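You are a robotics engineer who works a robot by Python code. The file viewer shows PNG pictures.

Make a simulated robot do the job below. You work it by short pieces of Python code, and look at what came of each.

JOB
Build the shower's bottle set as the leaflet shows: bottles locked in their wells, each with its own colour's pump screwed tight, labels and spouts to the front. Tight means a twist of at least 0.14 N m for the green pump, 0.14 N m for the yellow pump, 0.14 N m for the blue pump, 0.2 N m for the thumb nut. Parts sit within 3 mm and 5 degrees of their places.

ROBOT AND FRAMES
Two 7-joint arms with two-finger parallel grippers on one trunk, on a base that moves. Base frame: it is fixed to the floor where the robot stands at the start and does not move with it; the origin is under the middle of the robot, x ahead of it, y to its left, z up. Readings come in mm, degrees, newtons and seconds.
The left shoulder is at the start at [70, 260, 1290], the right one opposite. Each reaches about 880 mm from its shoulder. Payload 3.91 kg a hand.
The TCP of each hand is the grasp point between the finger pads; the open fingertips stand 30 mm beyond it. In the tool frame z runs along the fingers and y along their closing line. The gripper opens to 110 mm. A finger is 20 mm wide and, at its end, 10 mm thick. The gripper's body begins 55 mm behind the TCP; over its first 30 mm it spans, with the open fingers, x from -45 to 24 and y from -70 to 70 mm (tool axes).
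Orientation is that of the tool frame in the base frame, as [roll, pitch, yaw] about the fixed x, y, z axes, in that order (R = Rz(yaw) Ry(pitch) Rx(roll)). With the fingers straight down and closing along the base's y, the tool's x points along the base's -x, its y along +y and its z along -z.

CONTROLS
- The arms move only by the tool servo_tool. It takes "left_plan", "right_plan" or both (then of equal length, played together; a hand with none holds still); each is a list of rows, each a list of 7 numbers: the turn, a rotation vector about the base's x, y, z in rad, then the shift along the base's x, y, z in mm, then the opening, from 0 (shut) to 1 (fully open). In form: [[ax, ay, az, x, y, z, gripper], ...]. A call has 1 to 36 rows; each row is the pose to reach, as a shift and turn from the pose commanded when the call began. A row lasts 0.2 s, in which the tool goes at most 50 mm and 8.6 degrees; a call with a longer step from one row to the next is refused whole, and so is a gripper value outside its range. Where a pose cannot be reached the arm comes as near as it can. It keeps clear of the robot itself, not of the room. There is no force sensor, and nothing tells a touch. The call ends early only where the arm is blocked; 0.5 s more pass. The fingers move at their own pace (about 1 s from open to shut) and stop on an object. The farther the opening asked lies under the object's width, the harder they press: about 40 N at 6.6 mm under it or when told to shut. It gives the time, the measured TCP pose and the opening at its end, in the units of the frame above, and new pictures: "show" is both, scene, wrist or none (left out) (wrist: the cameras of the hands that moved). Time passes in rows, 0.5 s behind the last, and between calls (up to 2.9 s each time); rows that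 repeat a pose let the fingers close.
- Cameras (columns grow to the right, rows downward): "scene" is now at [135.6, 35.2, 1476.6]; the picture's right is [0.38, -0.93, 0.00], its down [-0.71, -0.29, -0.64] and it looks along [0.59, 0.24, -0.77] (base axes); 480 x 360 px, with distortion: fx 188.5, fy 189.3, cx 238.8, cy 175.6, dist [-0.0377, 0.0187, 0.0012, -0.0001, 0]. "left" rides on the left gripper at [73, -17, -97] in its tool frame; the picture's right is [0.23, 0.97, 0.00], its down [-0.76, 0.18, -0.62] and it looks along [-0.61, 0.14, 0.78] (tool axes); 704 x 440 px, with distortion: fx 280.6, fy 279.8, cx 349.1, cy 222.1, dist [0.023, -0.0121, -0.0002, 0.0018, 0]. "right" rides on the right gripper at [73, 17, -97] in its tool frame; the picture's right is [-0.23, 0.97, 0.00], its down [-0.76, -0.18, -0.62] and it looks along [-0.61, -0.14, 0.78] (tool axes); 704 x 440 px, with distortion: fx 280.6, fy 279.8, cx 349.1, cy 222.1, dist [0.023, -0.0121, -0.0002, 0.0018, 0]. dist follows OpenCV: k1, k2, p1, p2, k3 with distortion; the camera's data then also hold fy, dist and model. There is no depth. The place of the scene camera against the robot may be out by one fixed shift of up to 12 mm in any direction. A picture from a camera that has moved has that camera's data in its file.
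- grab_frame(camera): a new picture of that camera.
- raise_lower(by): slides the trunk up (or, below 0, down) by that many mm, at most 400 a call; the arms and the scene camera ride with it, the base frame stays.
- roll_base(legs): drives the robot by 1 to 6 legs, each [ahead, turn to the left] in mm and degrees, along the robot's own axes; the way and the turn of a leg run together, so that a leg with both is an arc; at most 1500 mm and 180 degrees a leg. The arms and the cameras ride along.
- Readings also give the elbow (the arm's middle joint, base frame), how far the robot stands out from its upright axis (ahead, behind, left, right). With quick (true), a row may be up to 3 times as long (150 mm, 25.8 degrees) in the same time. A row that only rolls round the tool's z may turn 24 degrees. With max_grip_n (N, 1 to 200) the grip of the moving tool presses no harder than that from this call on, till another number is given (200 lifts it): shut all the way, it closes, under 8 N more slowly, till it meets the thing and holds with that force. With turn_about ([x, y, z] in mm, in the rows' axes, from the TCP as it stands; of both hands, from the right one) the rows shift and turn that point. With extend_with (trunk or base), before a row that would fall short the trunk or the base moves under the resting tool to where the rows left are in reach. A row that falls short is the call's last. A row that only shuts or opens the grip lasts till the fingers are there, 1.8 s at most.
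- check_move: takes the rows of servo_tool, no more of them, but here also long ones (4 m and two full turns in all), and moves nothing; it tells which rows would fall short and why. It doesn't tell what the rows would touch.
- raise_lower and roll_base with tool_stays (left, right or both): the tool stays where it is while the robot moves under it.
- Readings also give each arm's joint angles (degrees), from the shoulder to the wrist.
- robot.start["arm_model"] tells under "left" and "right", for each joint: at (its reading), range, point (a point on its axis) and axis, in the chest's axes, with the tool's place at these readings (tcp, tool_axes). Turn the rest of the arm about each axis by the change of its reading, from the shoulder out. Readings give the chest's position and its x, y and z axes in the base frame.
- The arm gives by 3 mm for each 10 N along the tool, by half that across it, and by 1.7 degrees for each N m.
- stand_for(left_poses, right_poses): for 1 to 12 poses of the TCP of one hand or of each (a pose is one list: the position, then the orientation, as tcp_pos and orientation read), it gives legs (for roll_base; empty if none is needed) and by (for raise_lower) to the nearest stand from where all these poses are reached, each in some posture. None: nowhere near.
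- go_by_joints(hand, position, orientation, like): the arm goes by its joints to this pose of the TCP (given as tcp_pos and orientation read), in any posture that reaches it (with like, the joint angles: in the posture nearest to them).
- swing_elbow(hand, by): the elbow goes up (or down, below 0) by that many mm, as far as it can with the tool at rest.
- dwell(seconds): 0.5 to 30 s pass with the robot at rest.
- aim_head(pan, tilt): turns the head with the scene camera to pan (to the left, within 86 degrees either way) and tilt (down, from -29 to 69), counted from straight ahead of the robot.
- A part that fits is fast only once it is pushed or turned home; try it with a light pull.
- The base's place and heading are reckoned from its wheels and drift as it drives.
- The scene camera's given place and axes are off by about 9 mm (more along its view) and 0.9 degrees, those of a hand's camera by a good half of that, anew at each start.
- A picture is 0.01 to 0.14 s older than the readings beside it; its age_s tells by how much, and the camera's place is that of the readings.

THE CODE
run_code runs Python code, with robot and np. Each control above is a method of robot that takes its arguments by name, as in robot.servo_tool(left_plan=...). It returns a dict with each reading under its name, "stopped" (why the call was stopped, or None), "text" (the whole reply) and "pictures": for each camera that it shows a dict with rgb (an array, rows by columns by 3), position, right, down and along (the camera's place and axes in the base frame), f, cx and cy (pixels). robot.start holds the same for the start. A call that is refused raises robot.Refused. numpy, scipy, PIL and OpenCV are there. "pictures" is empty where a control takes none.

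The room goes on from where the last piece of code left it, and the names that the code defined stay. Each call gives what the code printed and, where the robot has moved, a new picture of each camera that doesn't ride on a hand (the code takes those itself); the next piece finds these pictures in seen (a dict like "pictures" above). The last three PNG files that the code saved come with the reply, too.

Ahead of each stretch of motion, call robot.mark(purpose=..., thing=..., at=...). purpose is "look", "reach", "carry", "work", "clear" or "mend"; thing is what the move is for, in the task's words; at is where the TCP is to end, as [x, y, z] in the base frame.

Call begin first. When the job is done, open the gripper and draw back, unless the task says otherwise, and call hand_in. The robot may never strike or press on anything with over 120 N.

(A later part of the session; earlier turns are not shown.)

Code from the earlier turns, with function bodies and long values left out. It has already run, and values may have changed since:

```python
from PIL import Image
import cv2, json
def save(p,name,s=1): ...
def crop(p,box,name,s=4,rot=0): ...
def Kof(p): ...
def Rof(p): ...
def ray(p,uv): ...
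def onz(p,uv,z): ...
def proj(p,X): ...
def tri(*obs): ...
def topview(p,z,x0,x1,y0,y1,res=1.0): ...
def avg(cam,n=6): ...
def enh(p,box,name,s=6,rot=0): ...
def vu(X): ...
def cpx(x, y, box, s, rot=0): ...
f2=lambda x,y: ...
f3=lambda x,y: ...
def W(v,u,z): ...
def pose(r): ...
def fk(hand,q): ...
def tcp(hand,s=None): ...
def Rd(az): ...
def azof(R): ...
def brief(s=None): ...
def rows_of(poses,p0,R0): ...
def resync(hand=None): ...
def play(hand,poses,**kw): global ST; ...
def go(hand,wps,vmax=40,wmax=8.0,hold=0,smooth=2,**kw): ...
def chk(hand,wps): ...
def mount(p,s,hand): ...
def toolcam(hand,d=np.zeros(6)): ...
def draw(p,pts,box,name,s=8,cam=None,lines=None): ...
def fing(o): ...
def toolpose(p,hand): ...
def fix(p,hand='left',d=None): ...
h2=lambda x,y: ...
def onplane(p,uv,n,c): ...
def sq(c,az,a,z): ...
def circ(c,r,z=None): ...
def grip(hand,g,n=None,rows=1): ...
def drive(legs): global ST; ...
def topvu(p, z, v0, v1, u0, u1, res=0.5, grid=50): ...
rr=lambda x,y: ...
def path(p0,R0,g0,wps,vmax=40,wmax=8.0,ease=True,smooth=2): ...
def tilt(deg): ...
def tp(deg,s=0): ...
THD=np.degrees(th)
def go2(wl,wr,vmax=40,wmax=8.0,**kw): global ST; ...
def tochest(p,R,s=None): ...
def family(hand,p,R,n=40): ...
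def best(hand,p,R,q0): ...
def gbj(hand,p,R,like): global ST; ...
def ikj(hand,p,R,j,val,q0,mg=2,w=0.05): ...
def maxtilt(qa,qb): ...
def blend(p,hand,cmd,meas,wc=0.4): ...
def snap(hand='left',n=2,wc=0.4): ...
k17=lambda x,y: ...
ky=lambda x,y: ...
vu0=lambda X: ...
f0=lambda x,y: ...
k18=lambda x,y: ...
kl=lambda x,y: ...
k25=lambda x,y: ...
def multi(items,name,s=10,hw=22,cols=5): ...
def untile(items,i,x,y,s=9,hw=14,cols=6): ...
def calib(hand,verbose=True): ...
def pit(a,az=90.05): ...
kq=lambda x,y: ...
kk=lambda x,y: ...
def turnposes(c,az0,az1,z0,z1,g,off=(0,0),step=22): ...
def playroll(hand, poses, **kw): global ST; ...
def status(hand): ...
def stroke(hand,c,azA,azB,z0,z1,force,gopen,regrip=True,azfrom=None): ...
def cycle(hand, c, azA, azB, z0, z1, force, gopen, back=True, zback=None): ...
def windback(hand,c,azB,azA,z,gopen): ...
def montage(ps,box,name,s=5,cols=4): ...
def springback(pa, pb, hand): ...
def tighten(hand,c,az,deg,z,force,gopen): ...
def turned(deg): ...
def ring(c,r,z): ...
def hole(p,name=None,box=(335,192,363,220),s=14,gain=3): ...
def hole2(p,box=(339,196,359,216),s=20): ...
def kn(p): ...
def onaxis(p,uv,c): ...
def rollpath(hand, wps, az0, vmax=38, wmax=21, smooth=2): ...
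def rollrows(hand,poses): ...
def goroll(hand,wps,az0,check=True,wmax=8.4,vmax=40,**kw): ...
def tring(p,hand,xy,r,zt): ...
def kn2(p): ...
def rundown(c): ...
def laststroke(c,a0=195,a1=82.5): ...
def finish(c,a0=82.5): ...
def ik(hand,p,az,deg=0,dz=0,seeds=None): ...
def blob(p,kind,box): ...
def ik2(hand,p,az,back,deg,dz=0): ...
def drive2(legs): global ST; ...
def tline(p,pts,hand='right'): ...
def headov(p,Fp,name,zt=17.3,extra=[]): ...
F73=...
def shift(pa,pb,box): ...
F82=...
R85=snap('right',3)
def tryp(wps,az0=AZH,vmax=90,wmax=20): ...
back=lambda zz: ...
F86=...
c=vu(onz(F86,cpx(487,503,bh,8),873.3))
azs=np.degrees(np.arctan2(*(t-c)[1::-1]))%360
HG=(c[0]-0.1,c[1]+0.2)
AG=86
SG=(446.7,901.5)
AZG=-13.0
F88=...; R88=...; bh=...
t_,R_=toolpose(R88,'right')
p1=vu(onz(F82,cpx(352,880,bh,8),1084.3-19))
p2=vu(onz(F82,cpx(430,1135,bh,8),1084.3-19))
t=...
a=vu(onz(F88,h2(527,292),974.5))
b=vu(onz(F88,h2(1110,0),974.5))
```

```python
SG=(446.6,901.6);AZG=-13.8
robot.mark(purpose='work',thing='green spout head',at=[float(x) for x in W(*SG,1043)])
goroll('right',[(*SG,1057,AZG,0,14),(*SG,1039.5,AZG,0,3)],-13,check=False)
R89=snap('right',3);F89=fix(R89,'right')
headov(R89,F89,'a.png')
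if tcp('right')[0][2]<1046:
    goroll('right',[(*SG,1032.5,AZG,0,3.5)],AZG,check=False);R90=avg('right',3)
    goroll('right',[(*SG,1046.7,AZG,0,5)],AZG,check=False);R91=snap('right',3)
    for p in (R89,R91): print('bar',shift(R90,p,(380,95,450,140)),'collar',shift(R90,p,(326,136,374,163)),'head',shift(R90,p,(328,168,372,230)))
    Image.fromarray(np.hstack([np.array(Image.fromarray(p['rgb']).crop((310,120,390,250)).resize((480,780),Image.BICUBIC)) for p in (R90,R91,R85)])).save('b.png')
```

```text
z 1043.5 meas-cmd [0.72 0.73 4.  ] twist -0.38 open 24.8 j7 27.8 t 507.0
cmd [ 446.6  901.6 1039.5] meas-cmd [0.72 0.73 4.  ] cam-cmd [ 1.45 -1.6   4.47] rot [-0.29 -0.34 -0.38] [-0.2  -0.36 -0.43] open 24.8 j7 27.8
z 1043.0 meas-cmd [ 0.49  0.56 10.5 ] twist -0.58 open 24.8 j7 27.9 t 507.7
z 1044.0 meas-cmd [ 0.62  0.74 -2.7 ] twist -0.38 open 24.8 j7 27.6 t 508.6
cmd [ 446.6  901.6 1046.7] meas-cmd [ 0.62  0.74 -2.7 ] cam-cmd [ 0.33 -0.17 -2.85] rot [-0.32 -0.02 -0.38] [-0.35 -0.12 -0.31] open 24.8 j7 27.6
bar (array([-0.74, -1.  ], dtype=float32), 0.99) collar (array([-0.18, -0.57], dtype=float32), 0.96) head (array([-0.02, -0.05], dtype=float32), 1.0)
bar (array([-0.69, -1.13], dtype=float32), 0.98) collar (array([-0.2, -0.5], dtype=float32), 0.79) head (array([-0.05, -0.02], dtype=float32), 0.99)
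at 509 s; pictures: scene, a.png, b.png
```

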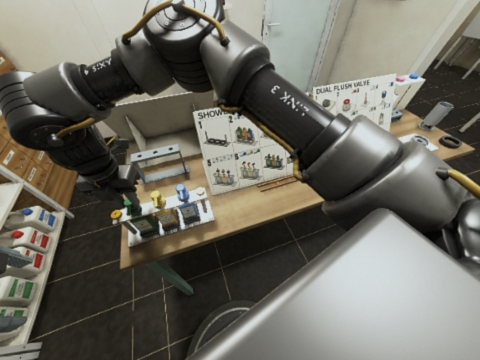

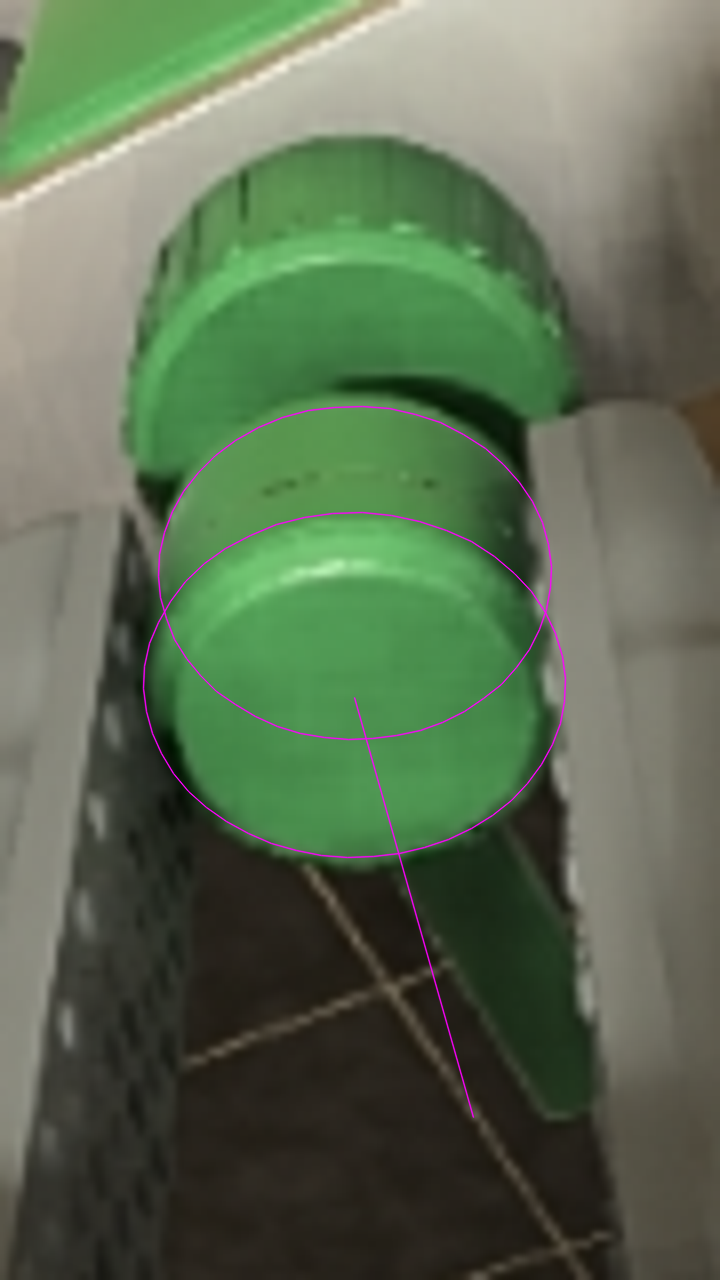

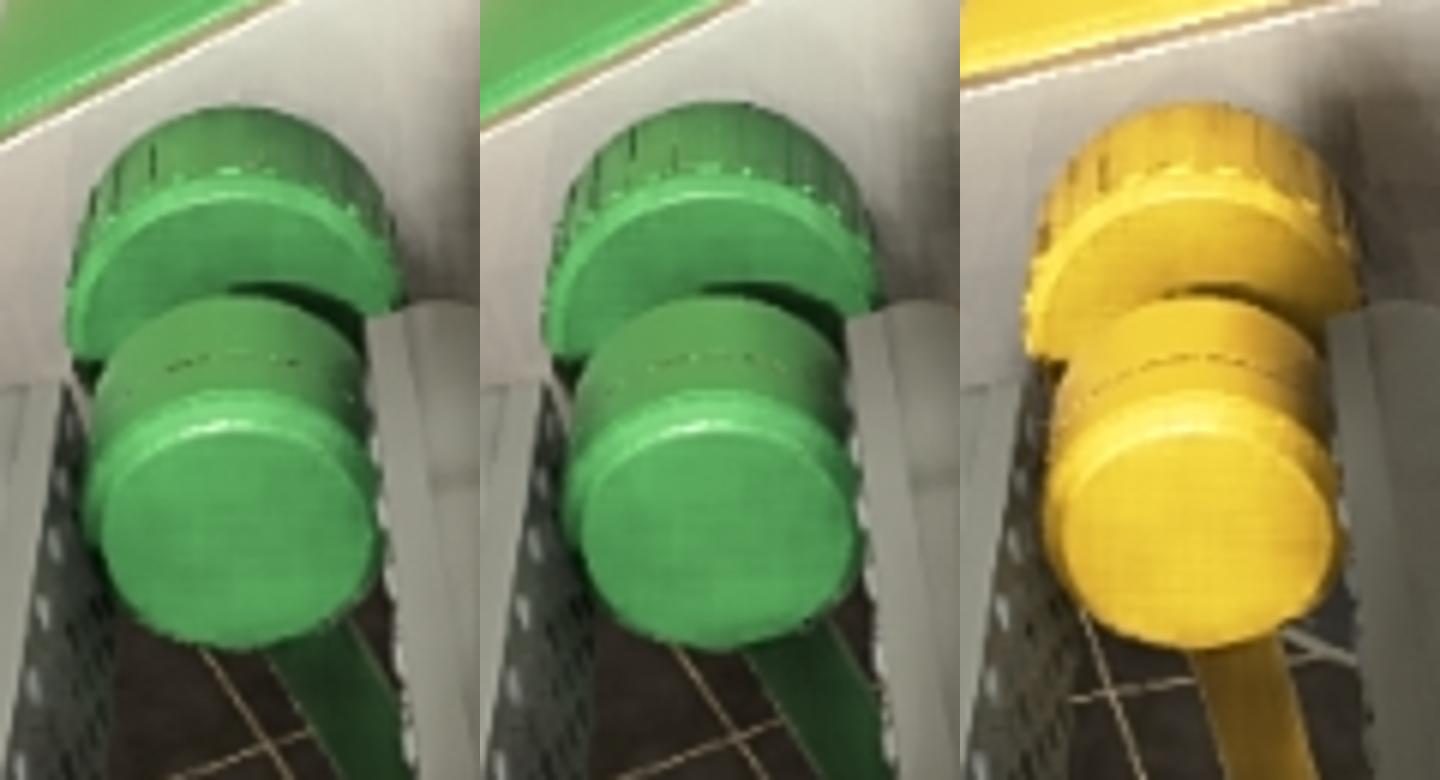

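```python
robot.mark(purpose='clear',thing='green spout head',at=[float(x) for x in W(400,835,1160)])
playroll('right',[(W(*SG,1042.8),Rd(THD+AZG),0),(W(*SG,1042.8),Rd(THD+AZG),.45)]);status('right')
if goroll('right',[(*SG,1080,AZG,.45,18),(436,886,1125,-10,.8,30),(400,835,1160,-2,.8,25)],AZG):
    R92=snap('right',4);F92=fix(R92,'right');crop(R92,(0,0,704,440),'a.png',2);brief()
    crop(R92,(200,10,540,200),'b.png',5)
    S92=avg('scene',4);crop(S92,(100,170,225,260),'c.png',10)
```

```text
z 1044.4 meas-cmd [-0.62  1.94  1.6 ] twist -0.38 open 49.9 j7 27.6 t 509.3
z 1160.0 meas-cmd [ 1.19 -0.17  0.  ] twist -0.28 open 87.7 j7 26.8 t 511.4
cmd [ 400.  835. 1160.] meas-cmd [ 1.19 -0.17  0.  ] cam-cmd [0.56 1.06 1.21] rot [-0.31 -0.19 -0.28] [-0.23 -0.25 -0.43] open 87.7 j7 26.8
left vu [ 290.83 1067.51 1084.7 ] az 102.72 zaxis [ 0.04 -0.09] open 98.8 q [123.7, 36.9, -115.9, 137.2, -67.5, 14.7, 97.6]
right vu [ 401.19  834.83 1160.  ] az 357.72 zaxis [ 0.23 -0.28] open 87.7 q [124.7, 1.7, -104.1, 102.5, -69.6, 30.9, 26.8]
t 511.4 stopped None base (array([-38.31, 751.11]), np.float64(12.517619052924523)) chest z 1262.8 {}
at 511 s; pictures: scene, a.png, b.png, c.png
```

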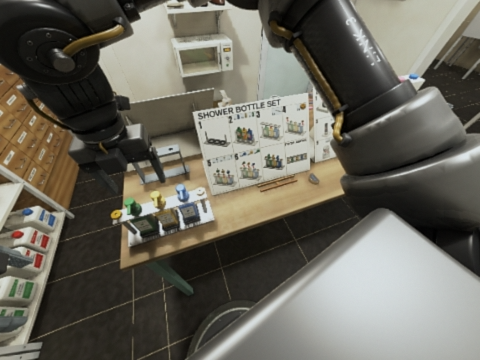

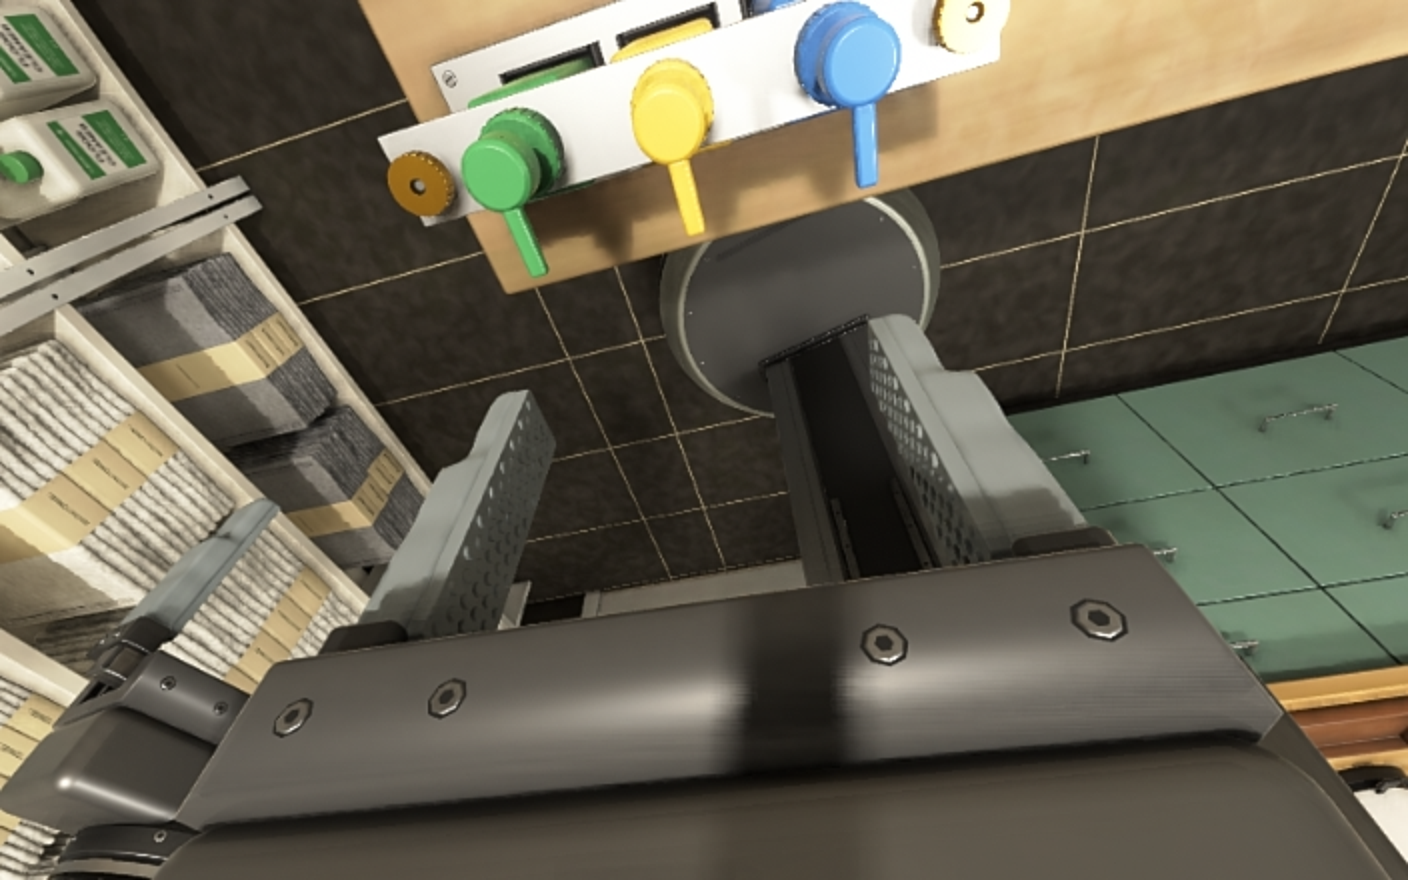

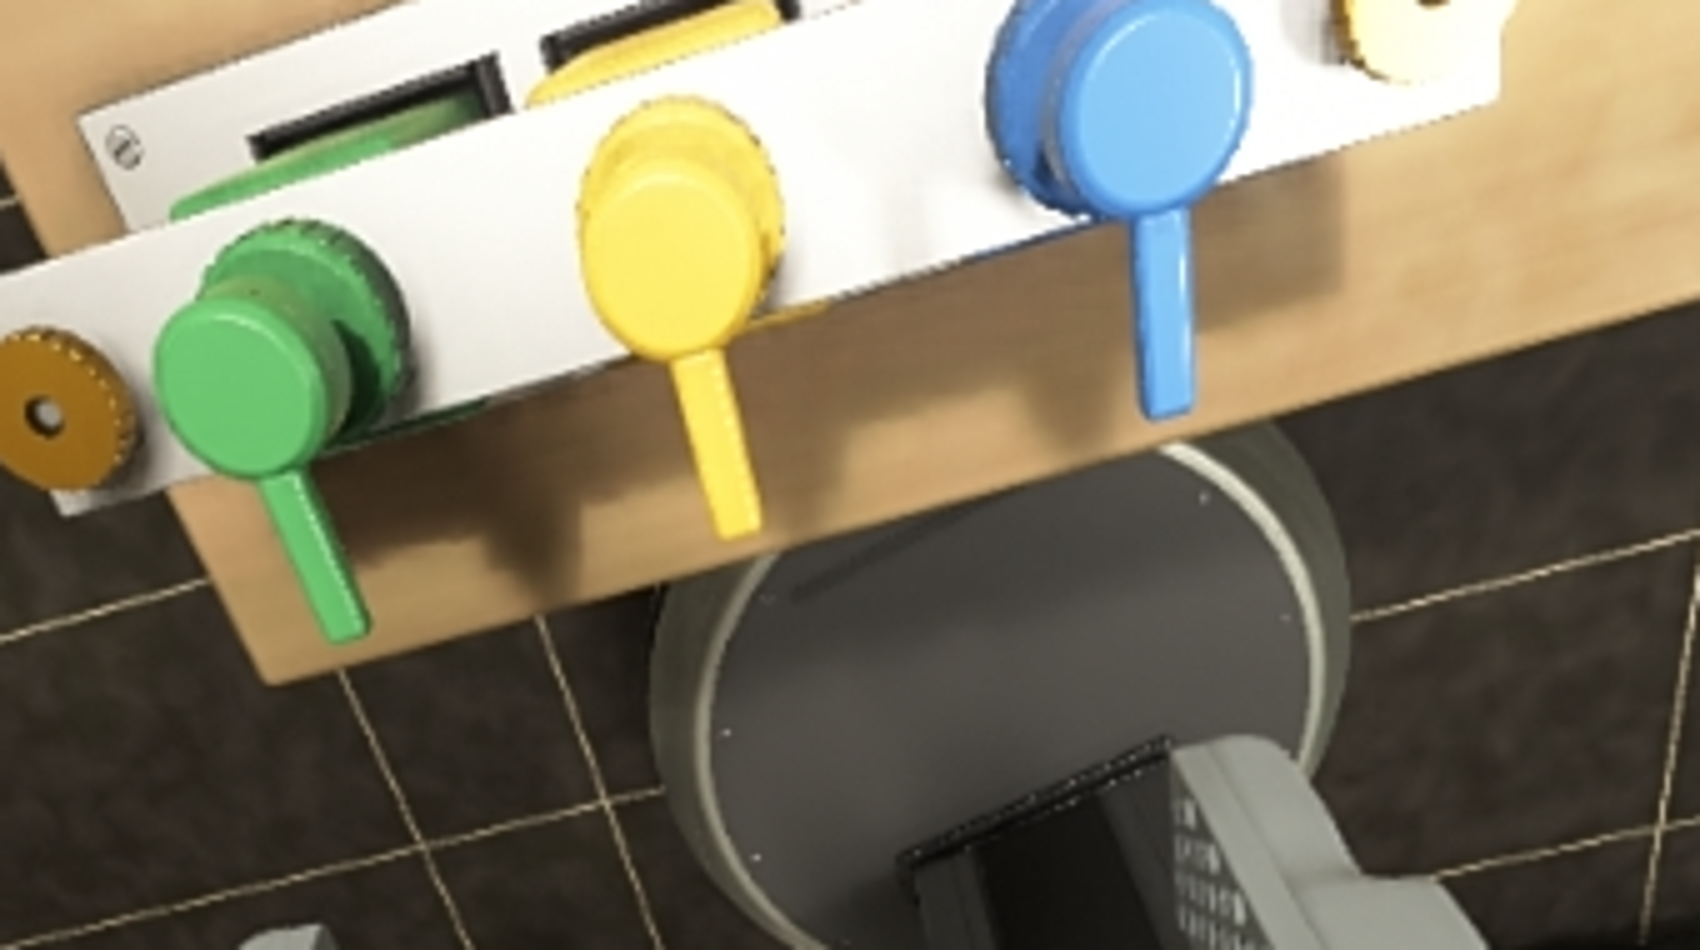

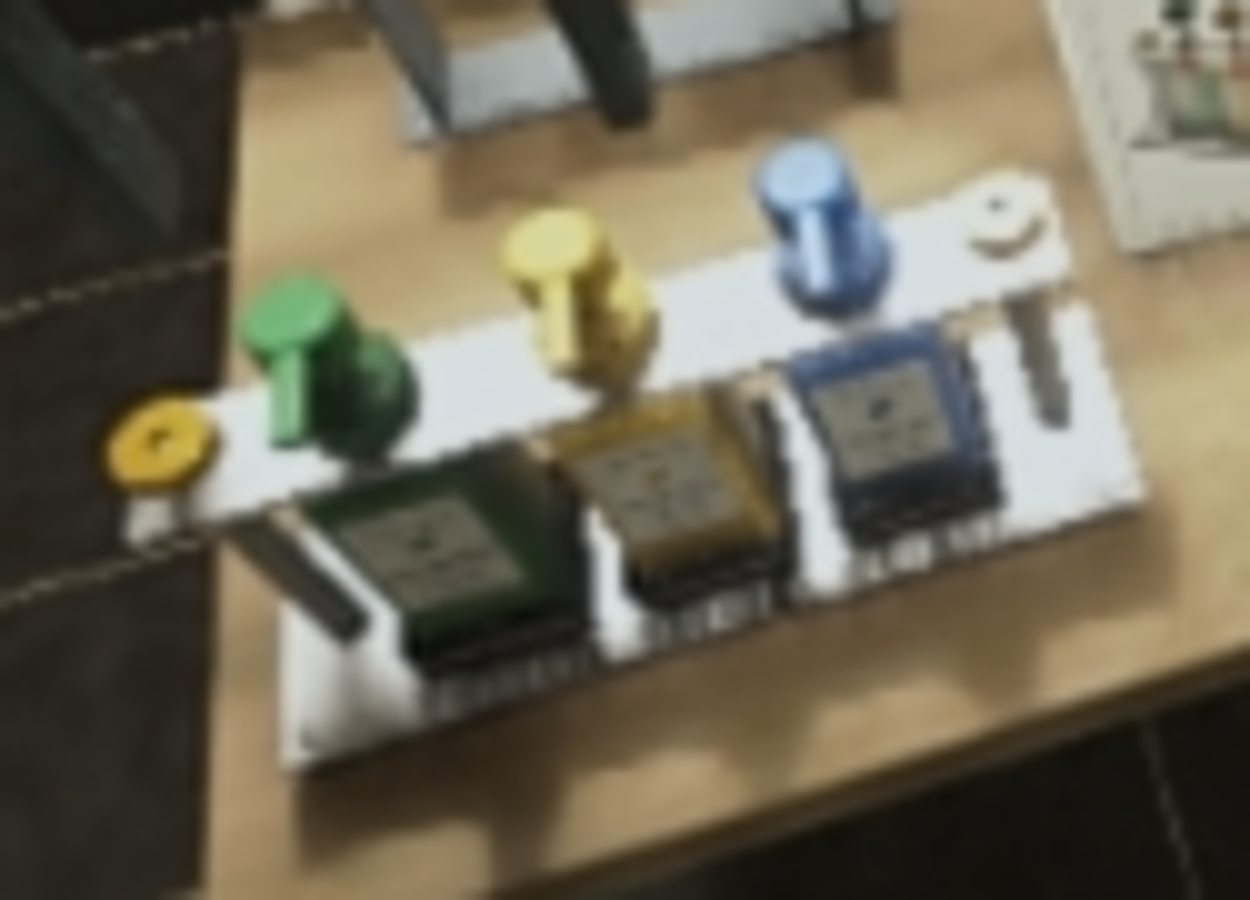

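```python
def rect(Fp,z,vr,ur,s=5):
    vs=np.arange(vr[1],vr[0],-1/s);us=np.arange(ur[1],ur[0],-1/s);VV,UU=np.meshgrid(vs,us,indexing='ij')
    e0=W(0,0,z);ev=W(1,0,z)-e0;eu=W(0,1,z)-e0
    Xs=e0+VV.reshape(-1,1)*ev+UU.reshape(-1,1)*eu
    q=np.array(proj(Fp,Xs),np.float32).reshape(*VV.shape,2)
    return cv2.remap(Fp['rgb'],q[...,0],q[...,1],cv2.INTER_CUBIC)
im=rect(F92,1024.5,(400,470),(740,930),8);Image.fromarray(im).save('a.png')
r,g,b=[im[...,i].astype(int) for i in range(3)]
for nm,m,u0 in (('green',(g-r>35),901),('yellow',(r-b>125)&(g>185),833),('blue',(b-r>45),765)):
    pts=[]
    for v in np.arange(411,430,0.5):
        row=int((470-v)*8);c0=int((930-u0-12)*8);idx=np.nonzero(m[row,c0:c0+192])[0]
        if len(idx)>25: pts.append((v,930-(c0+(idx.min()+idx.max())/2)/8,(idx.max()-idx.min())/8))
    pts=np.array(pts);k=np.polyfit(pts[:,0],pts[:,1],1);print(nm,len(pts),'dir',180+np.degrees(np.arctan(k[0])),'u at axis',np.polyval(k,447),'width',pts[:,2].mean())
Image.fromarray(np.vstack([rect(F82,968,(440,490),(725,945),7),rect(F73,968,(440,490),(725,945),7),rect(F92,968,(415,490),(725,945),7)])).save('b.png')
```

```text
green 38 dir 178.38058269467726 u at axis 901.4559032716925 width 7.766447368421052
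yellow 38 dir 179.27514267811657 u at axis 833.8737348178134 width 7.279605263157895
blue 38 dir 178.59045967417566 u at axis 765.6065898894842 width 7.542763157894737
at 511 s; pictures: a.png, b.png
```

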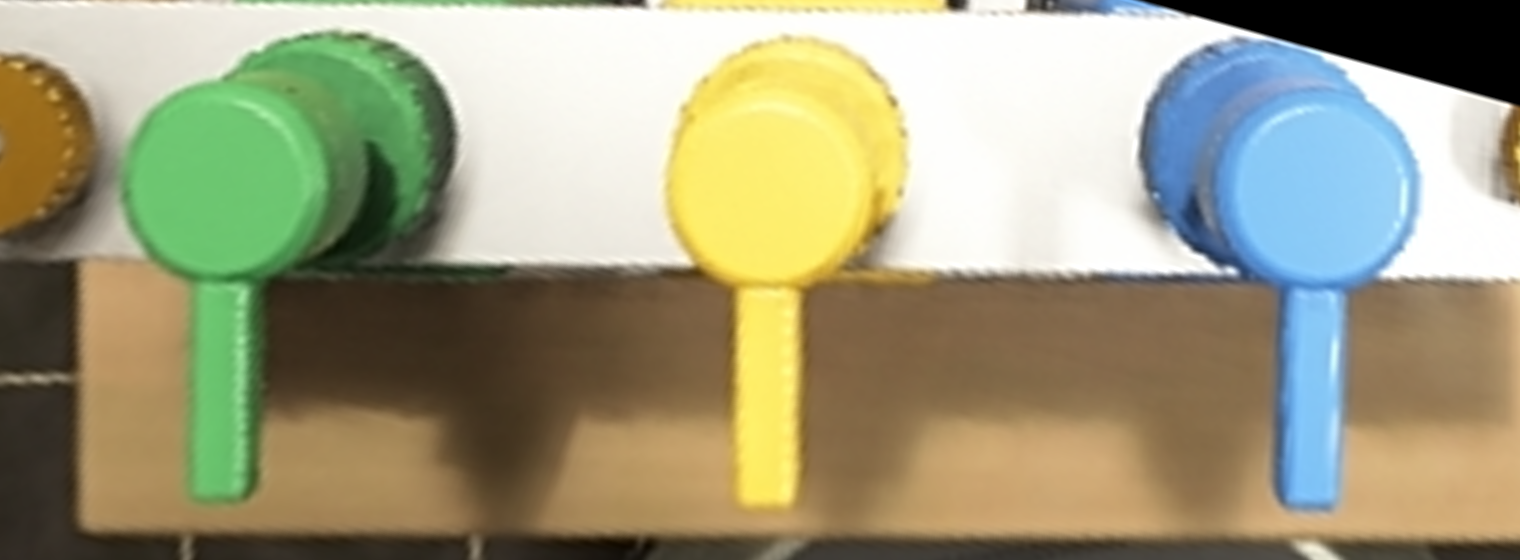

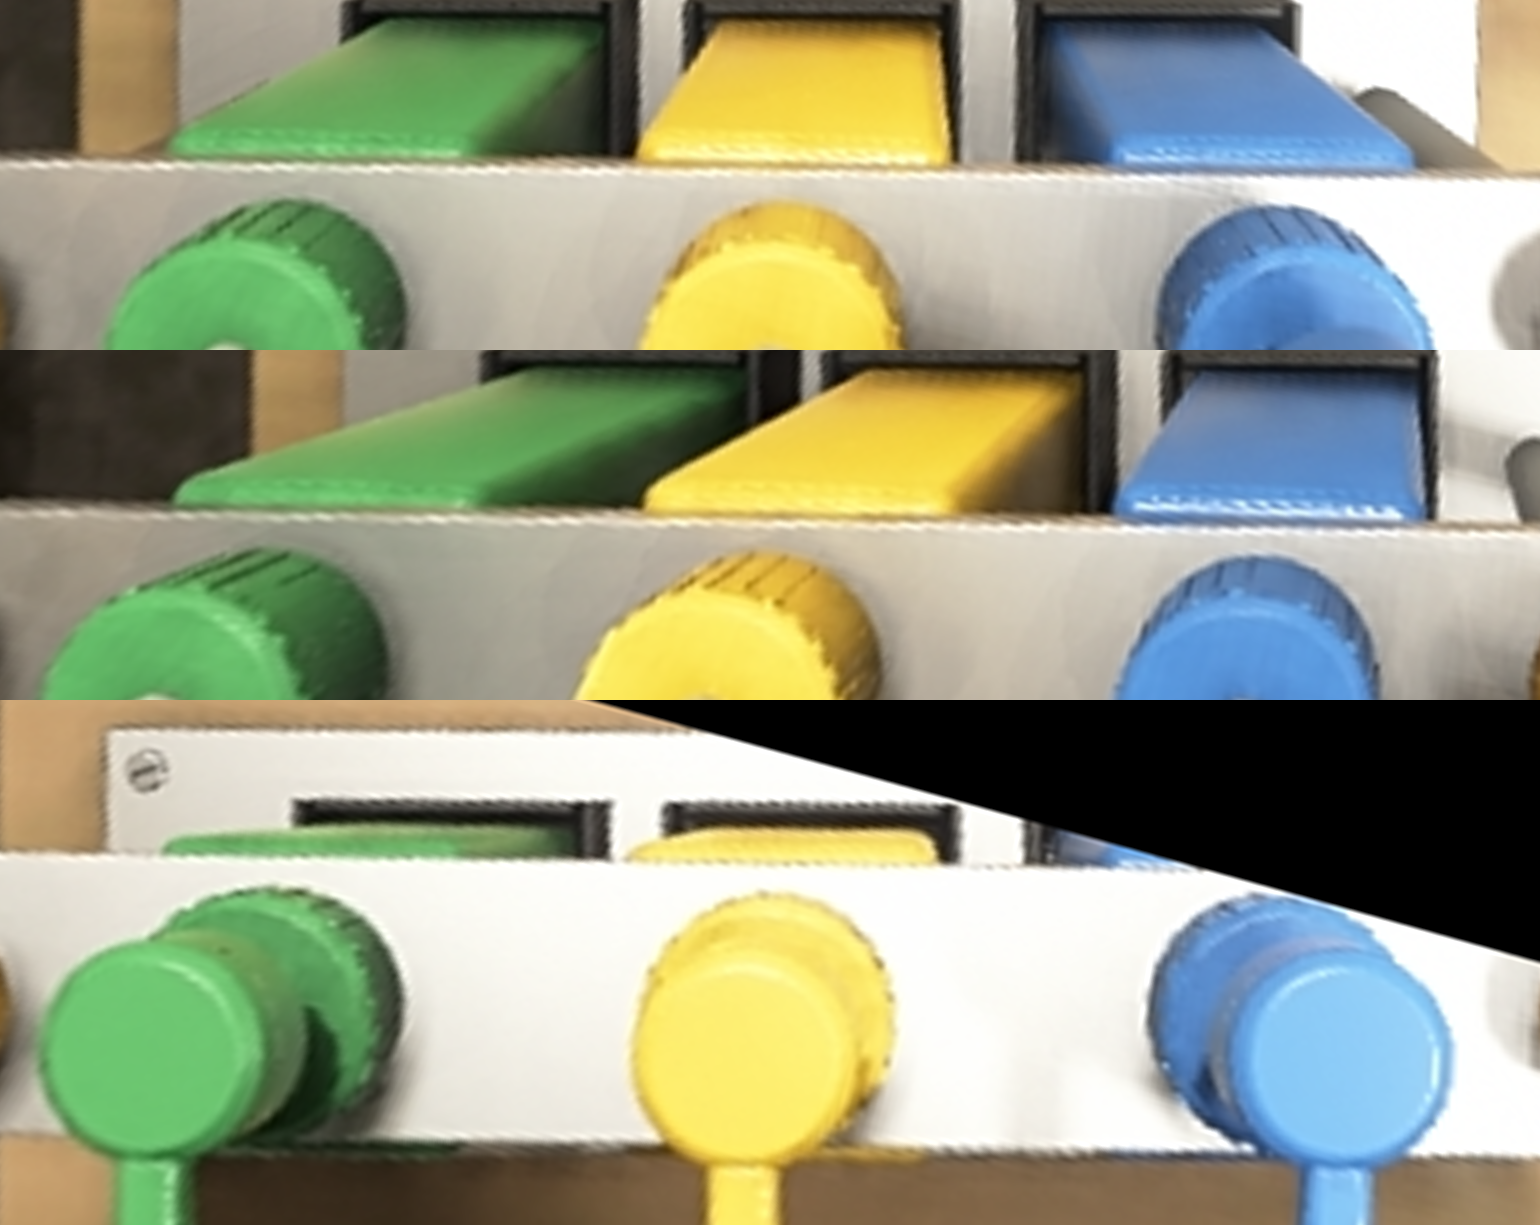

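Request:
hand_in()

```text
Handed in.
```

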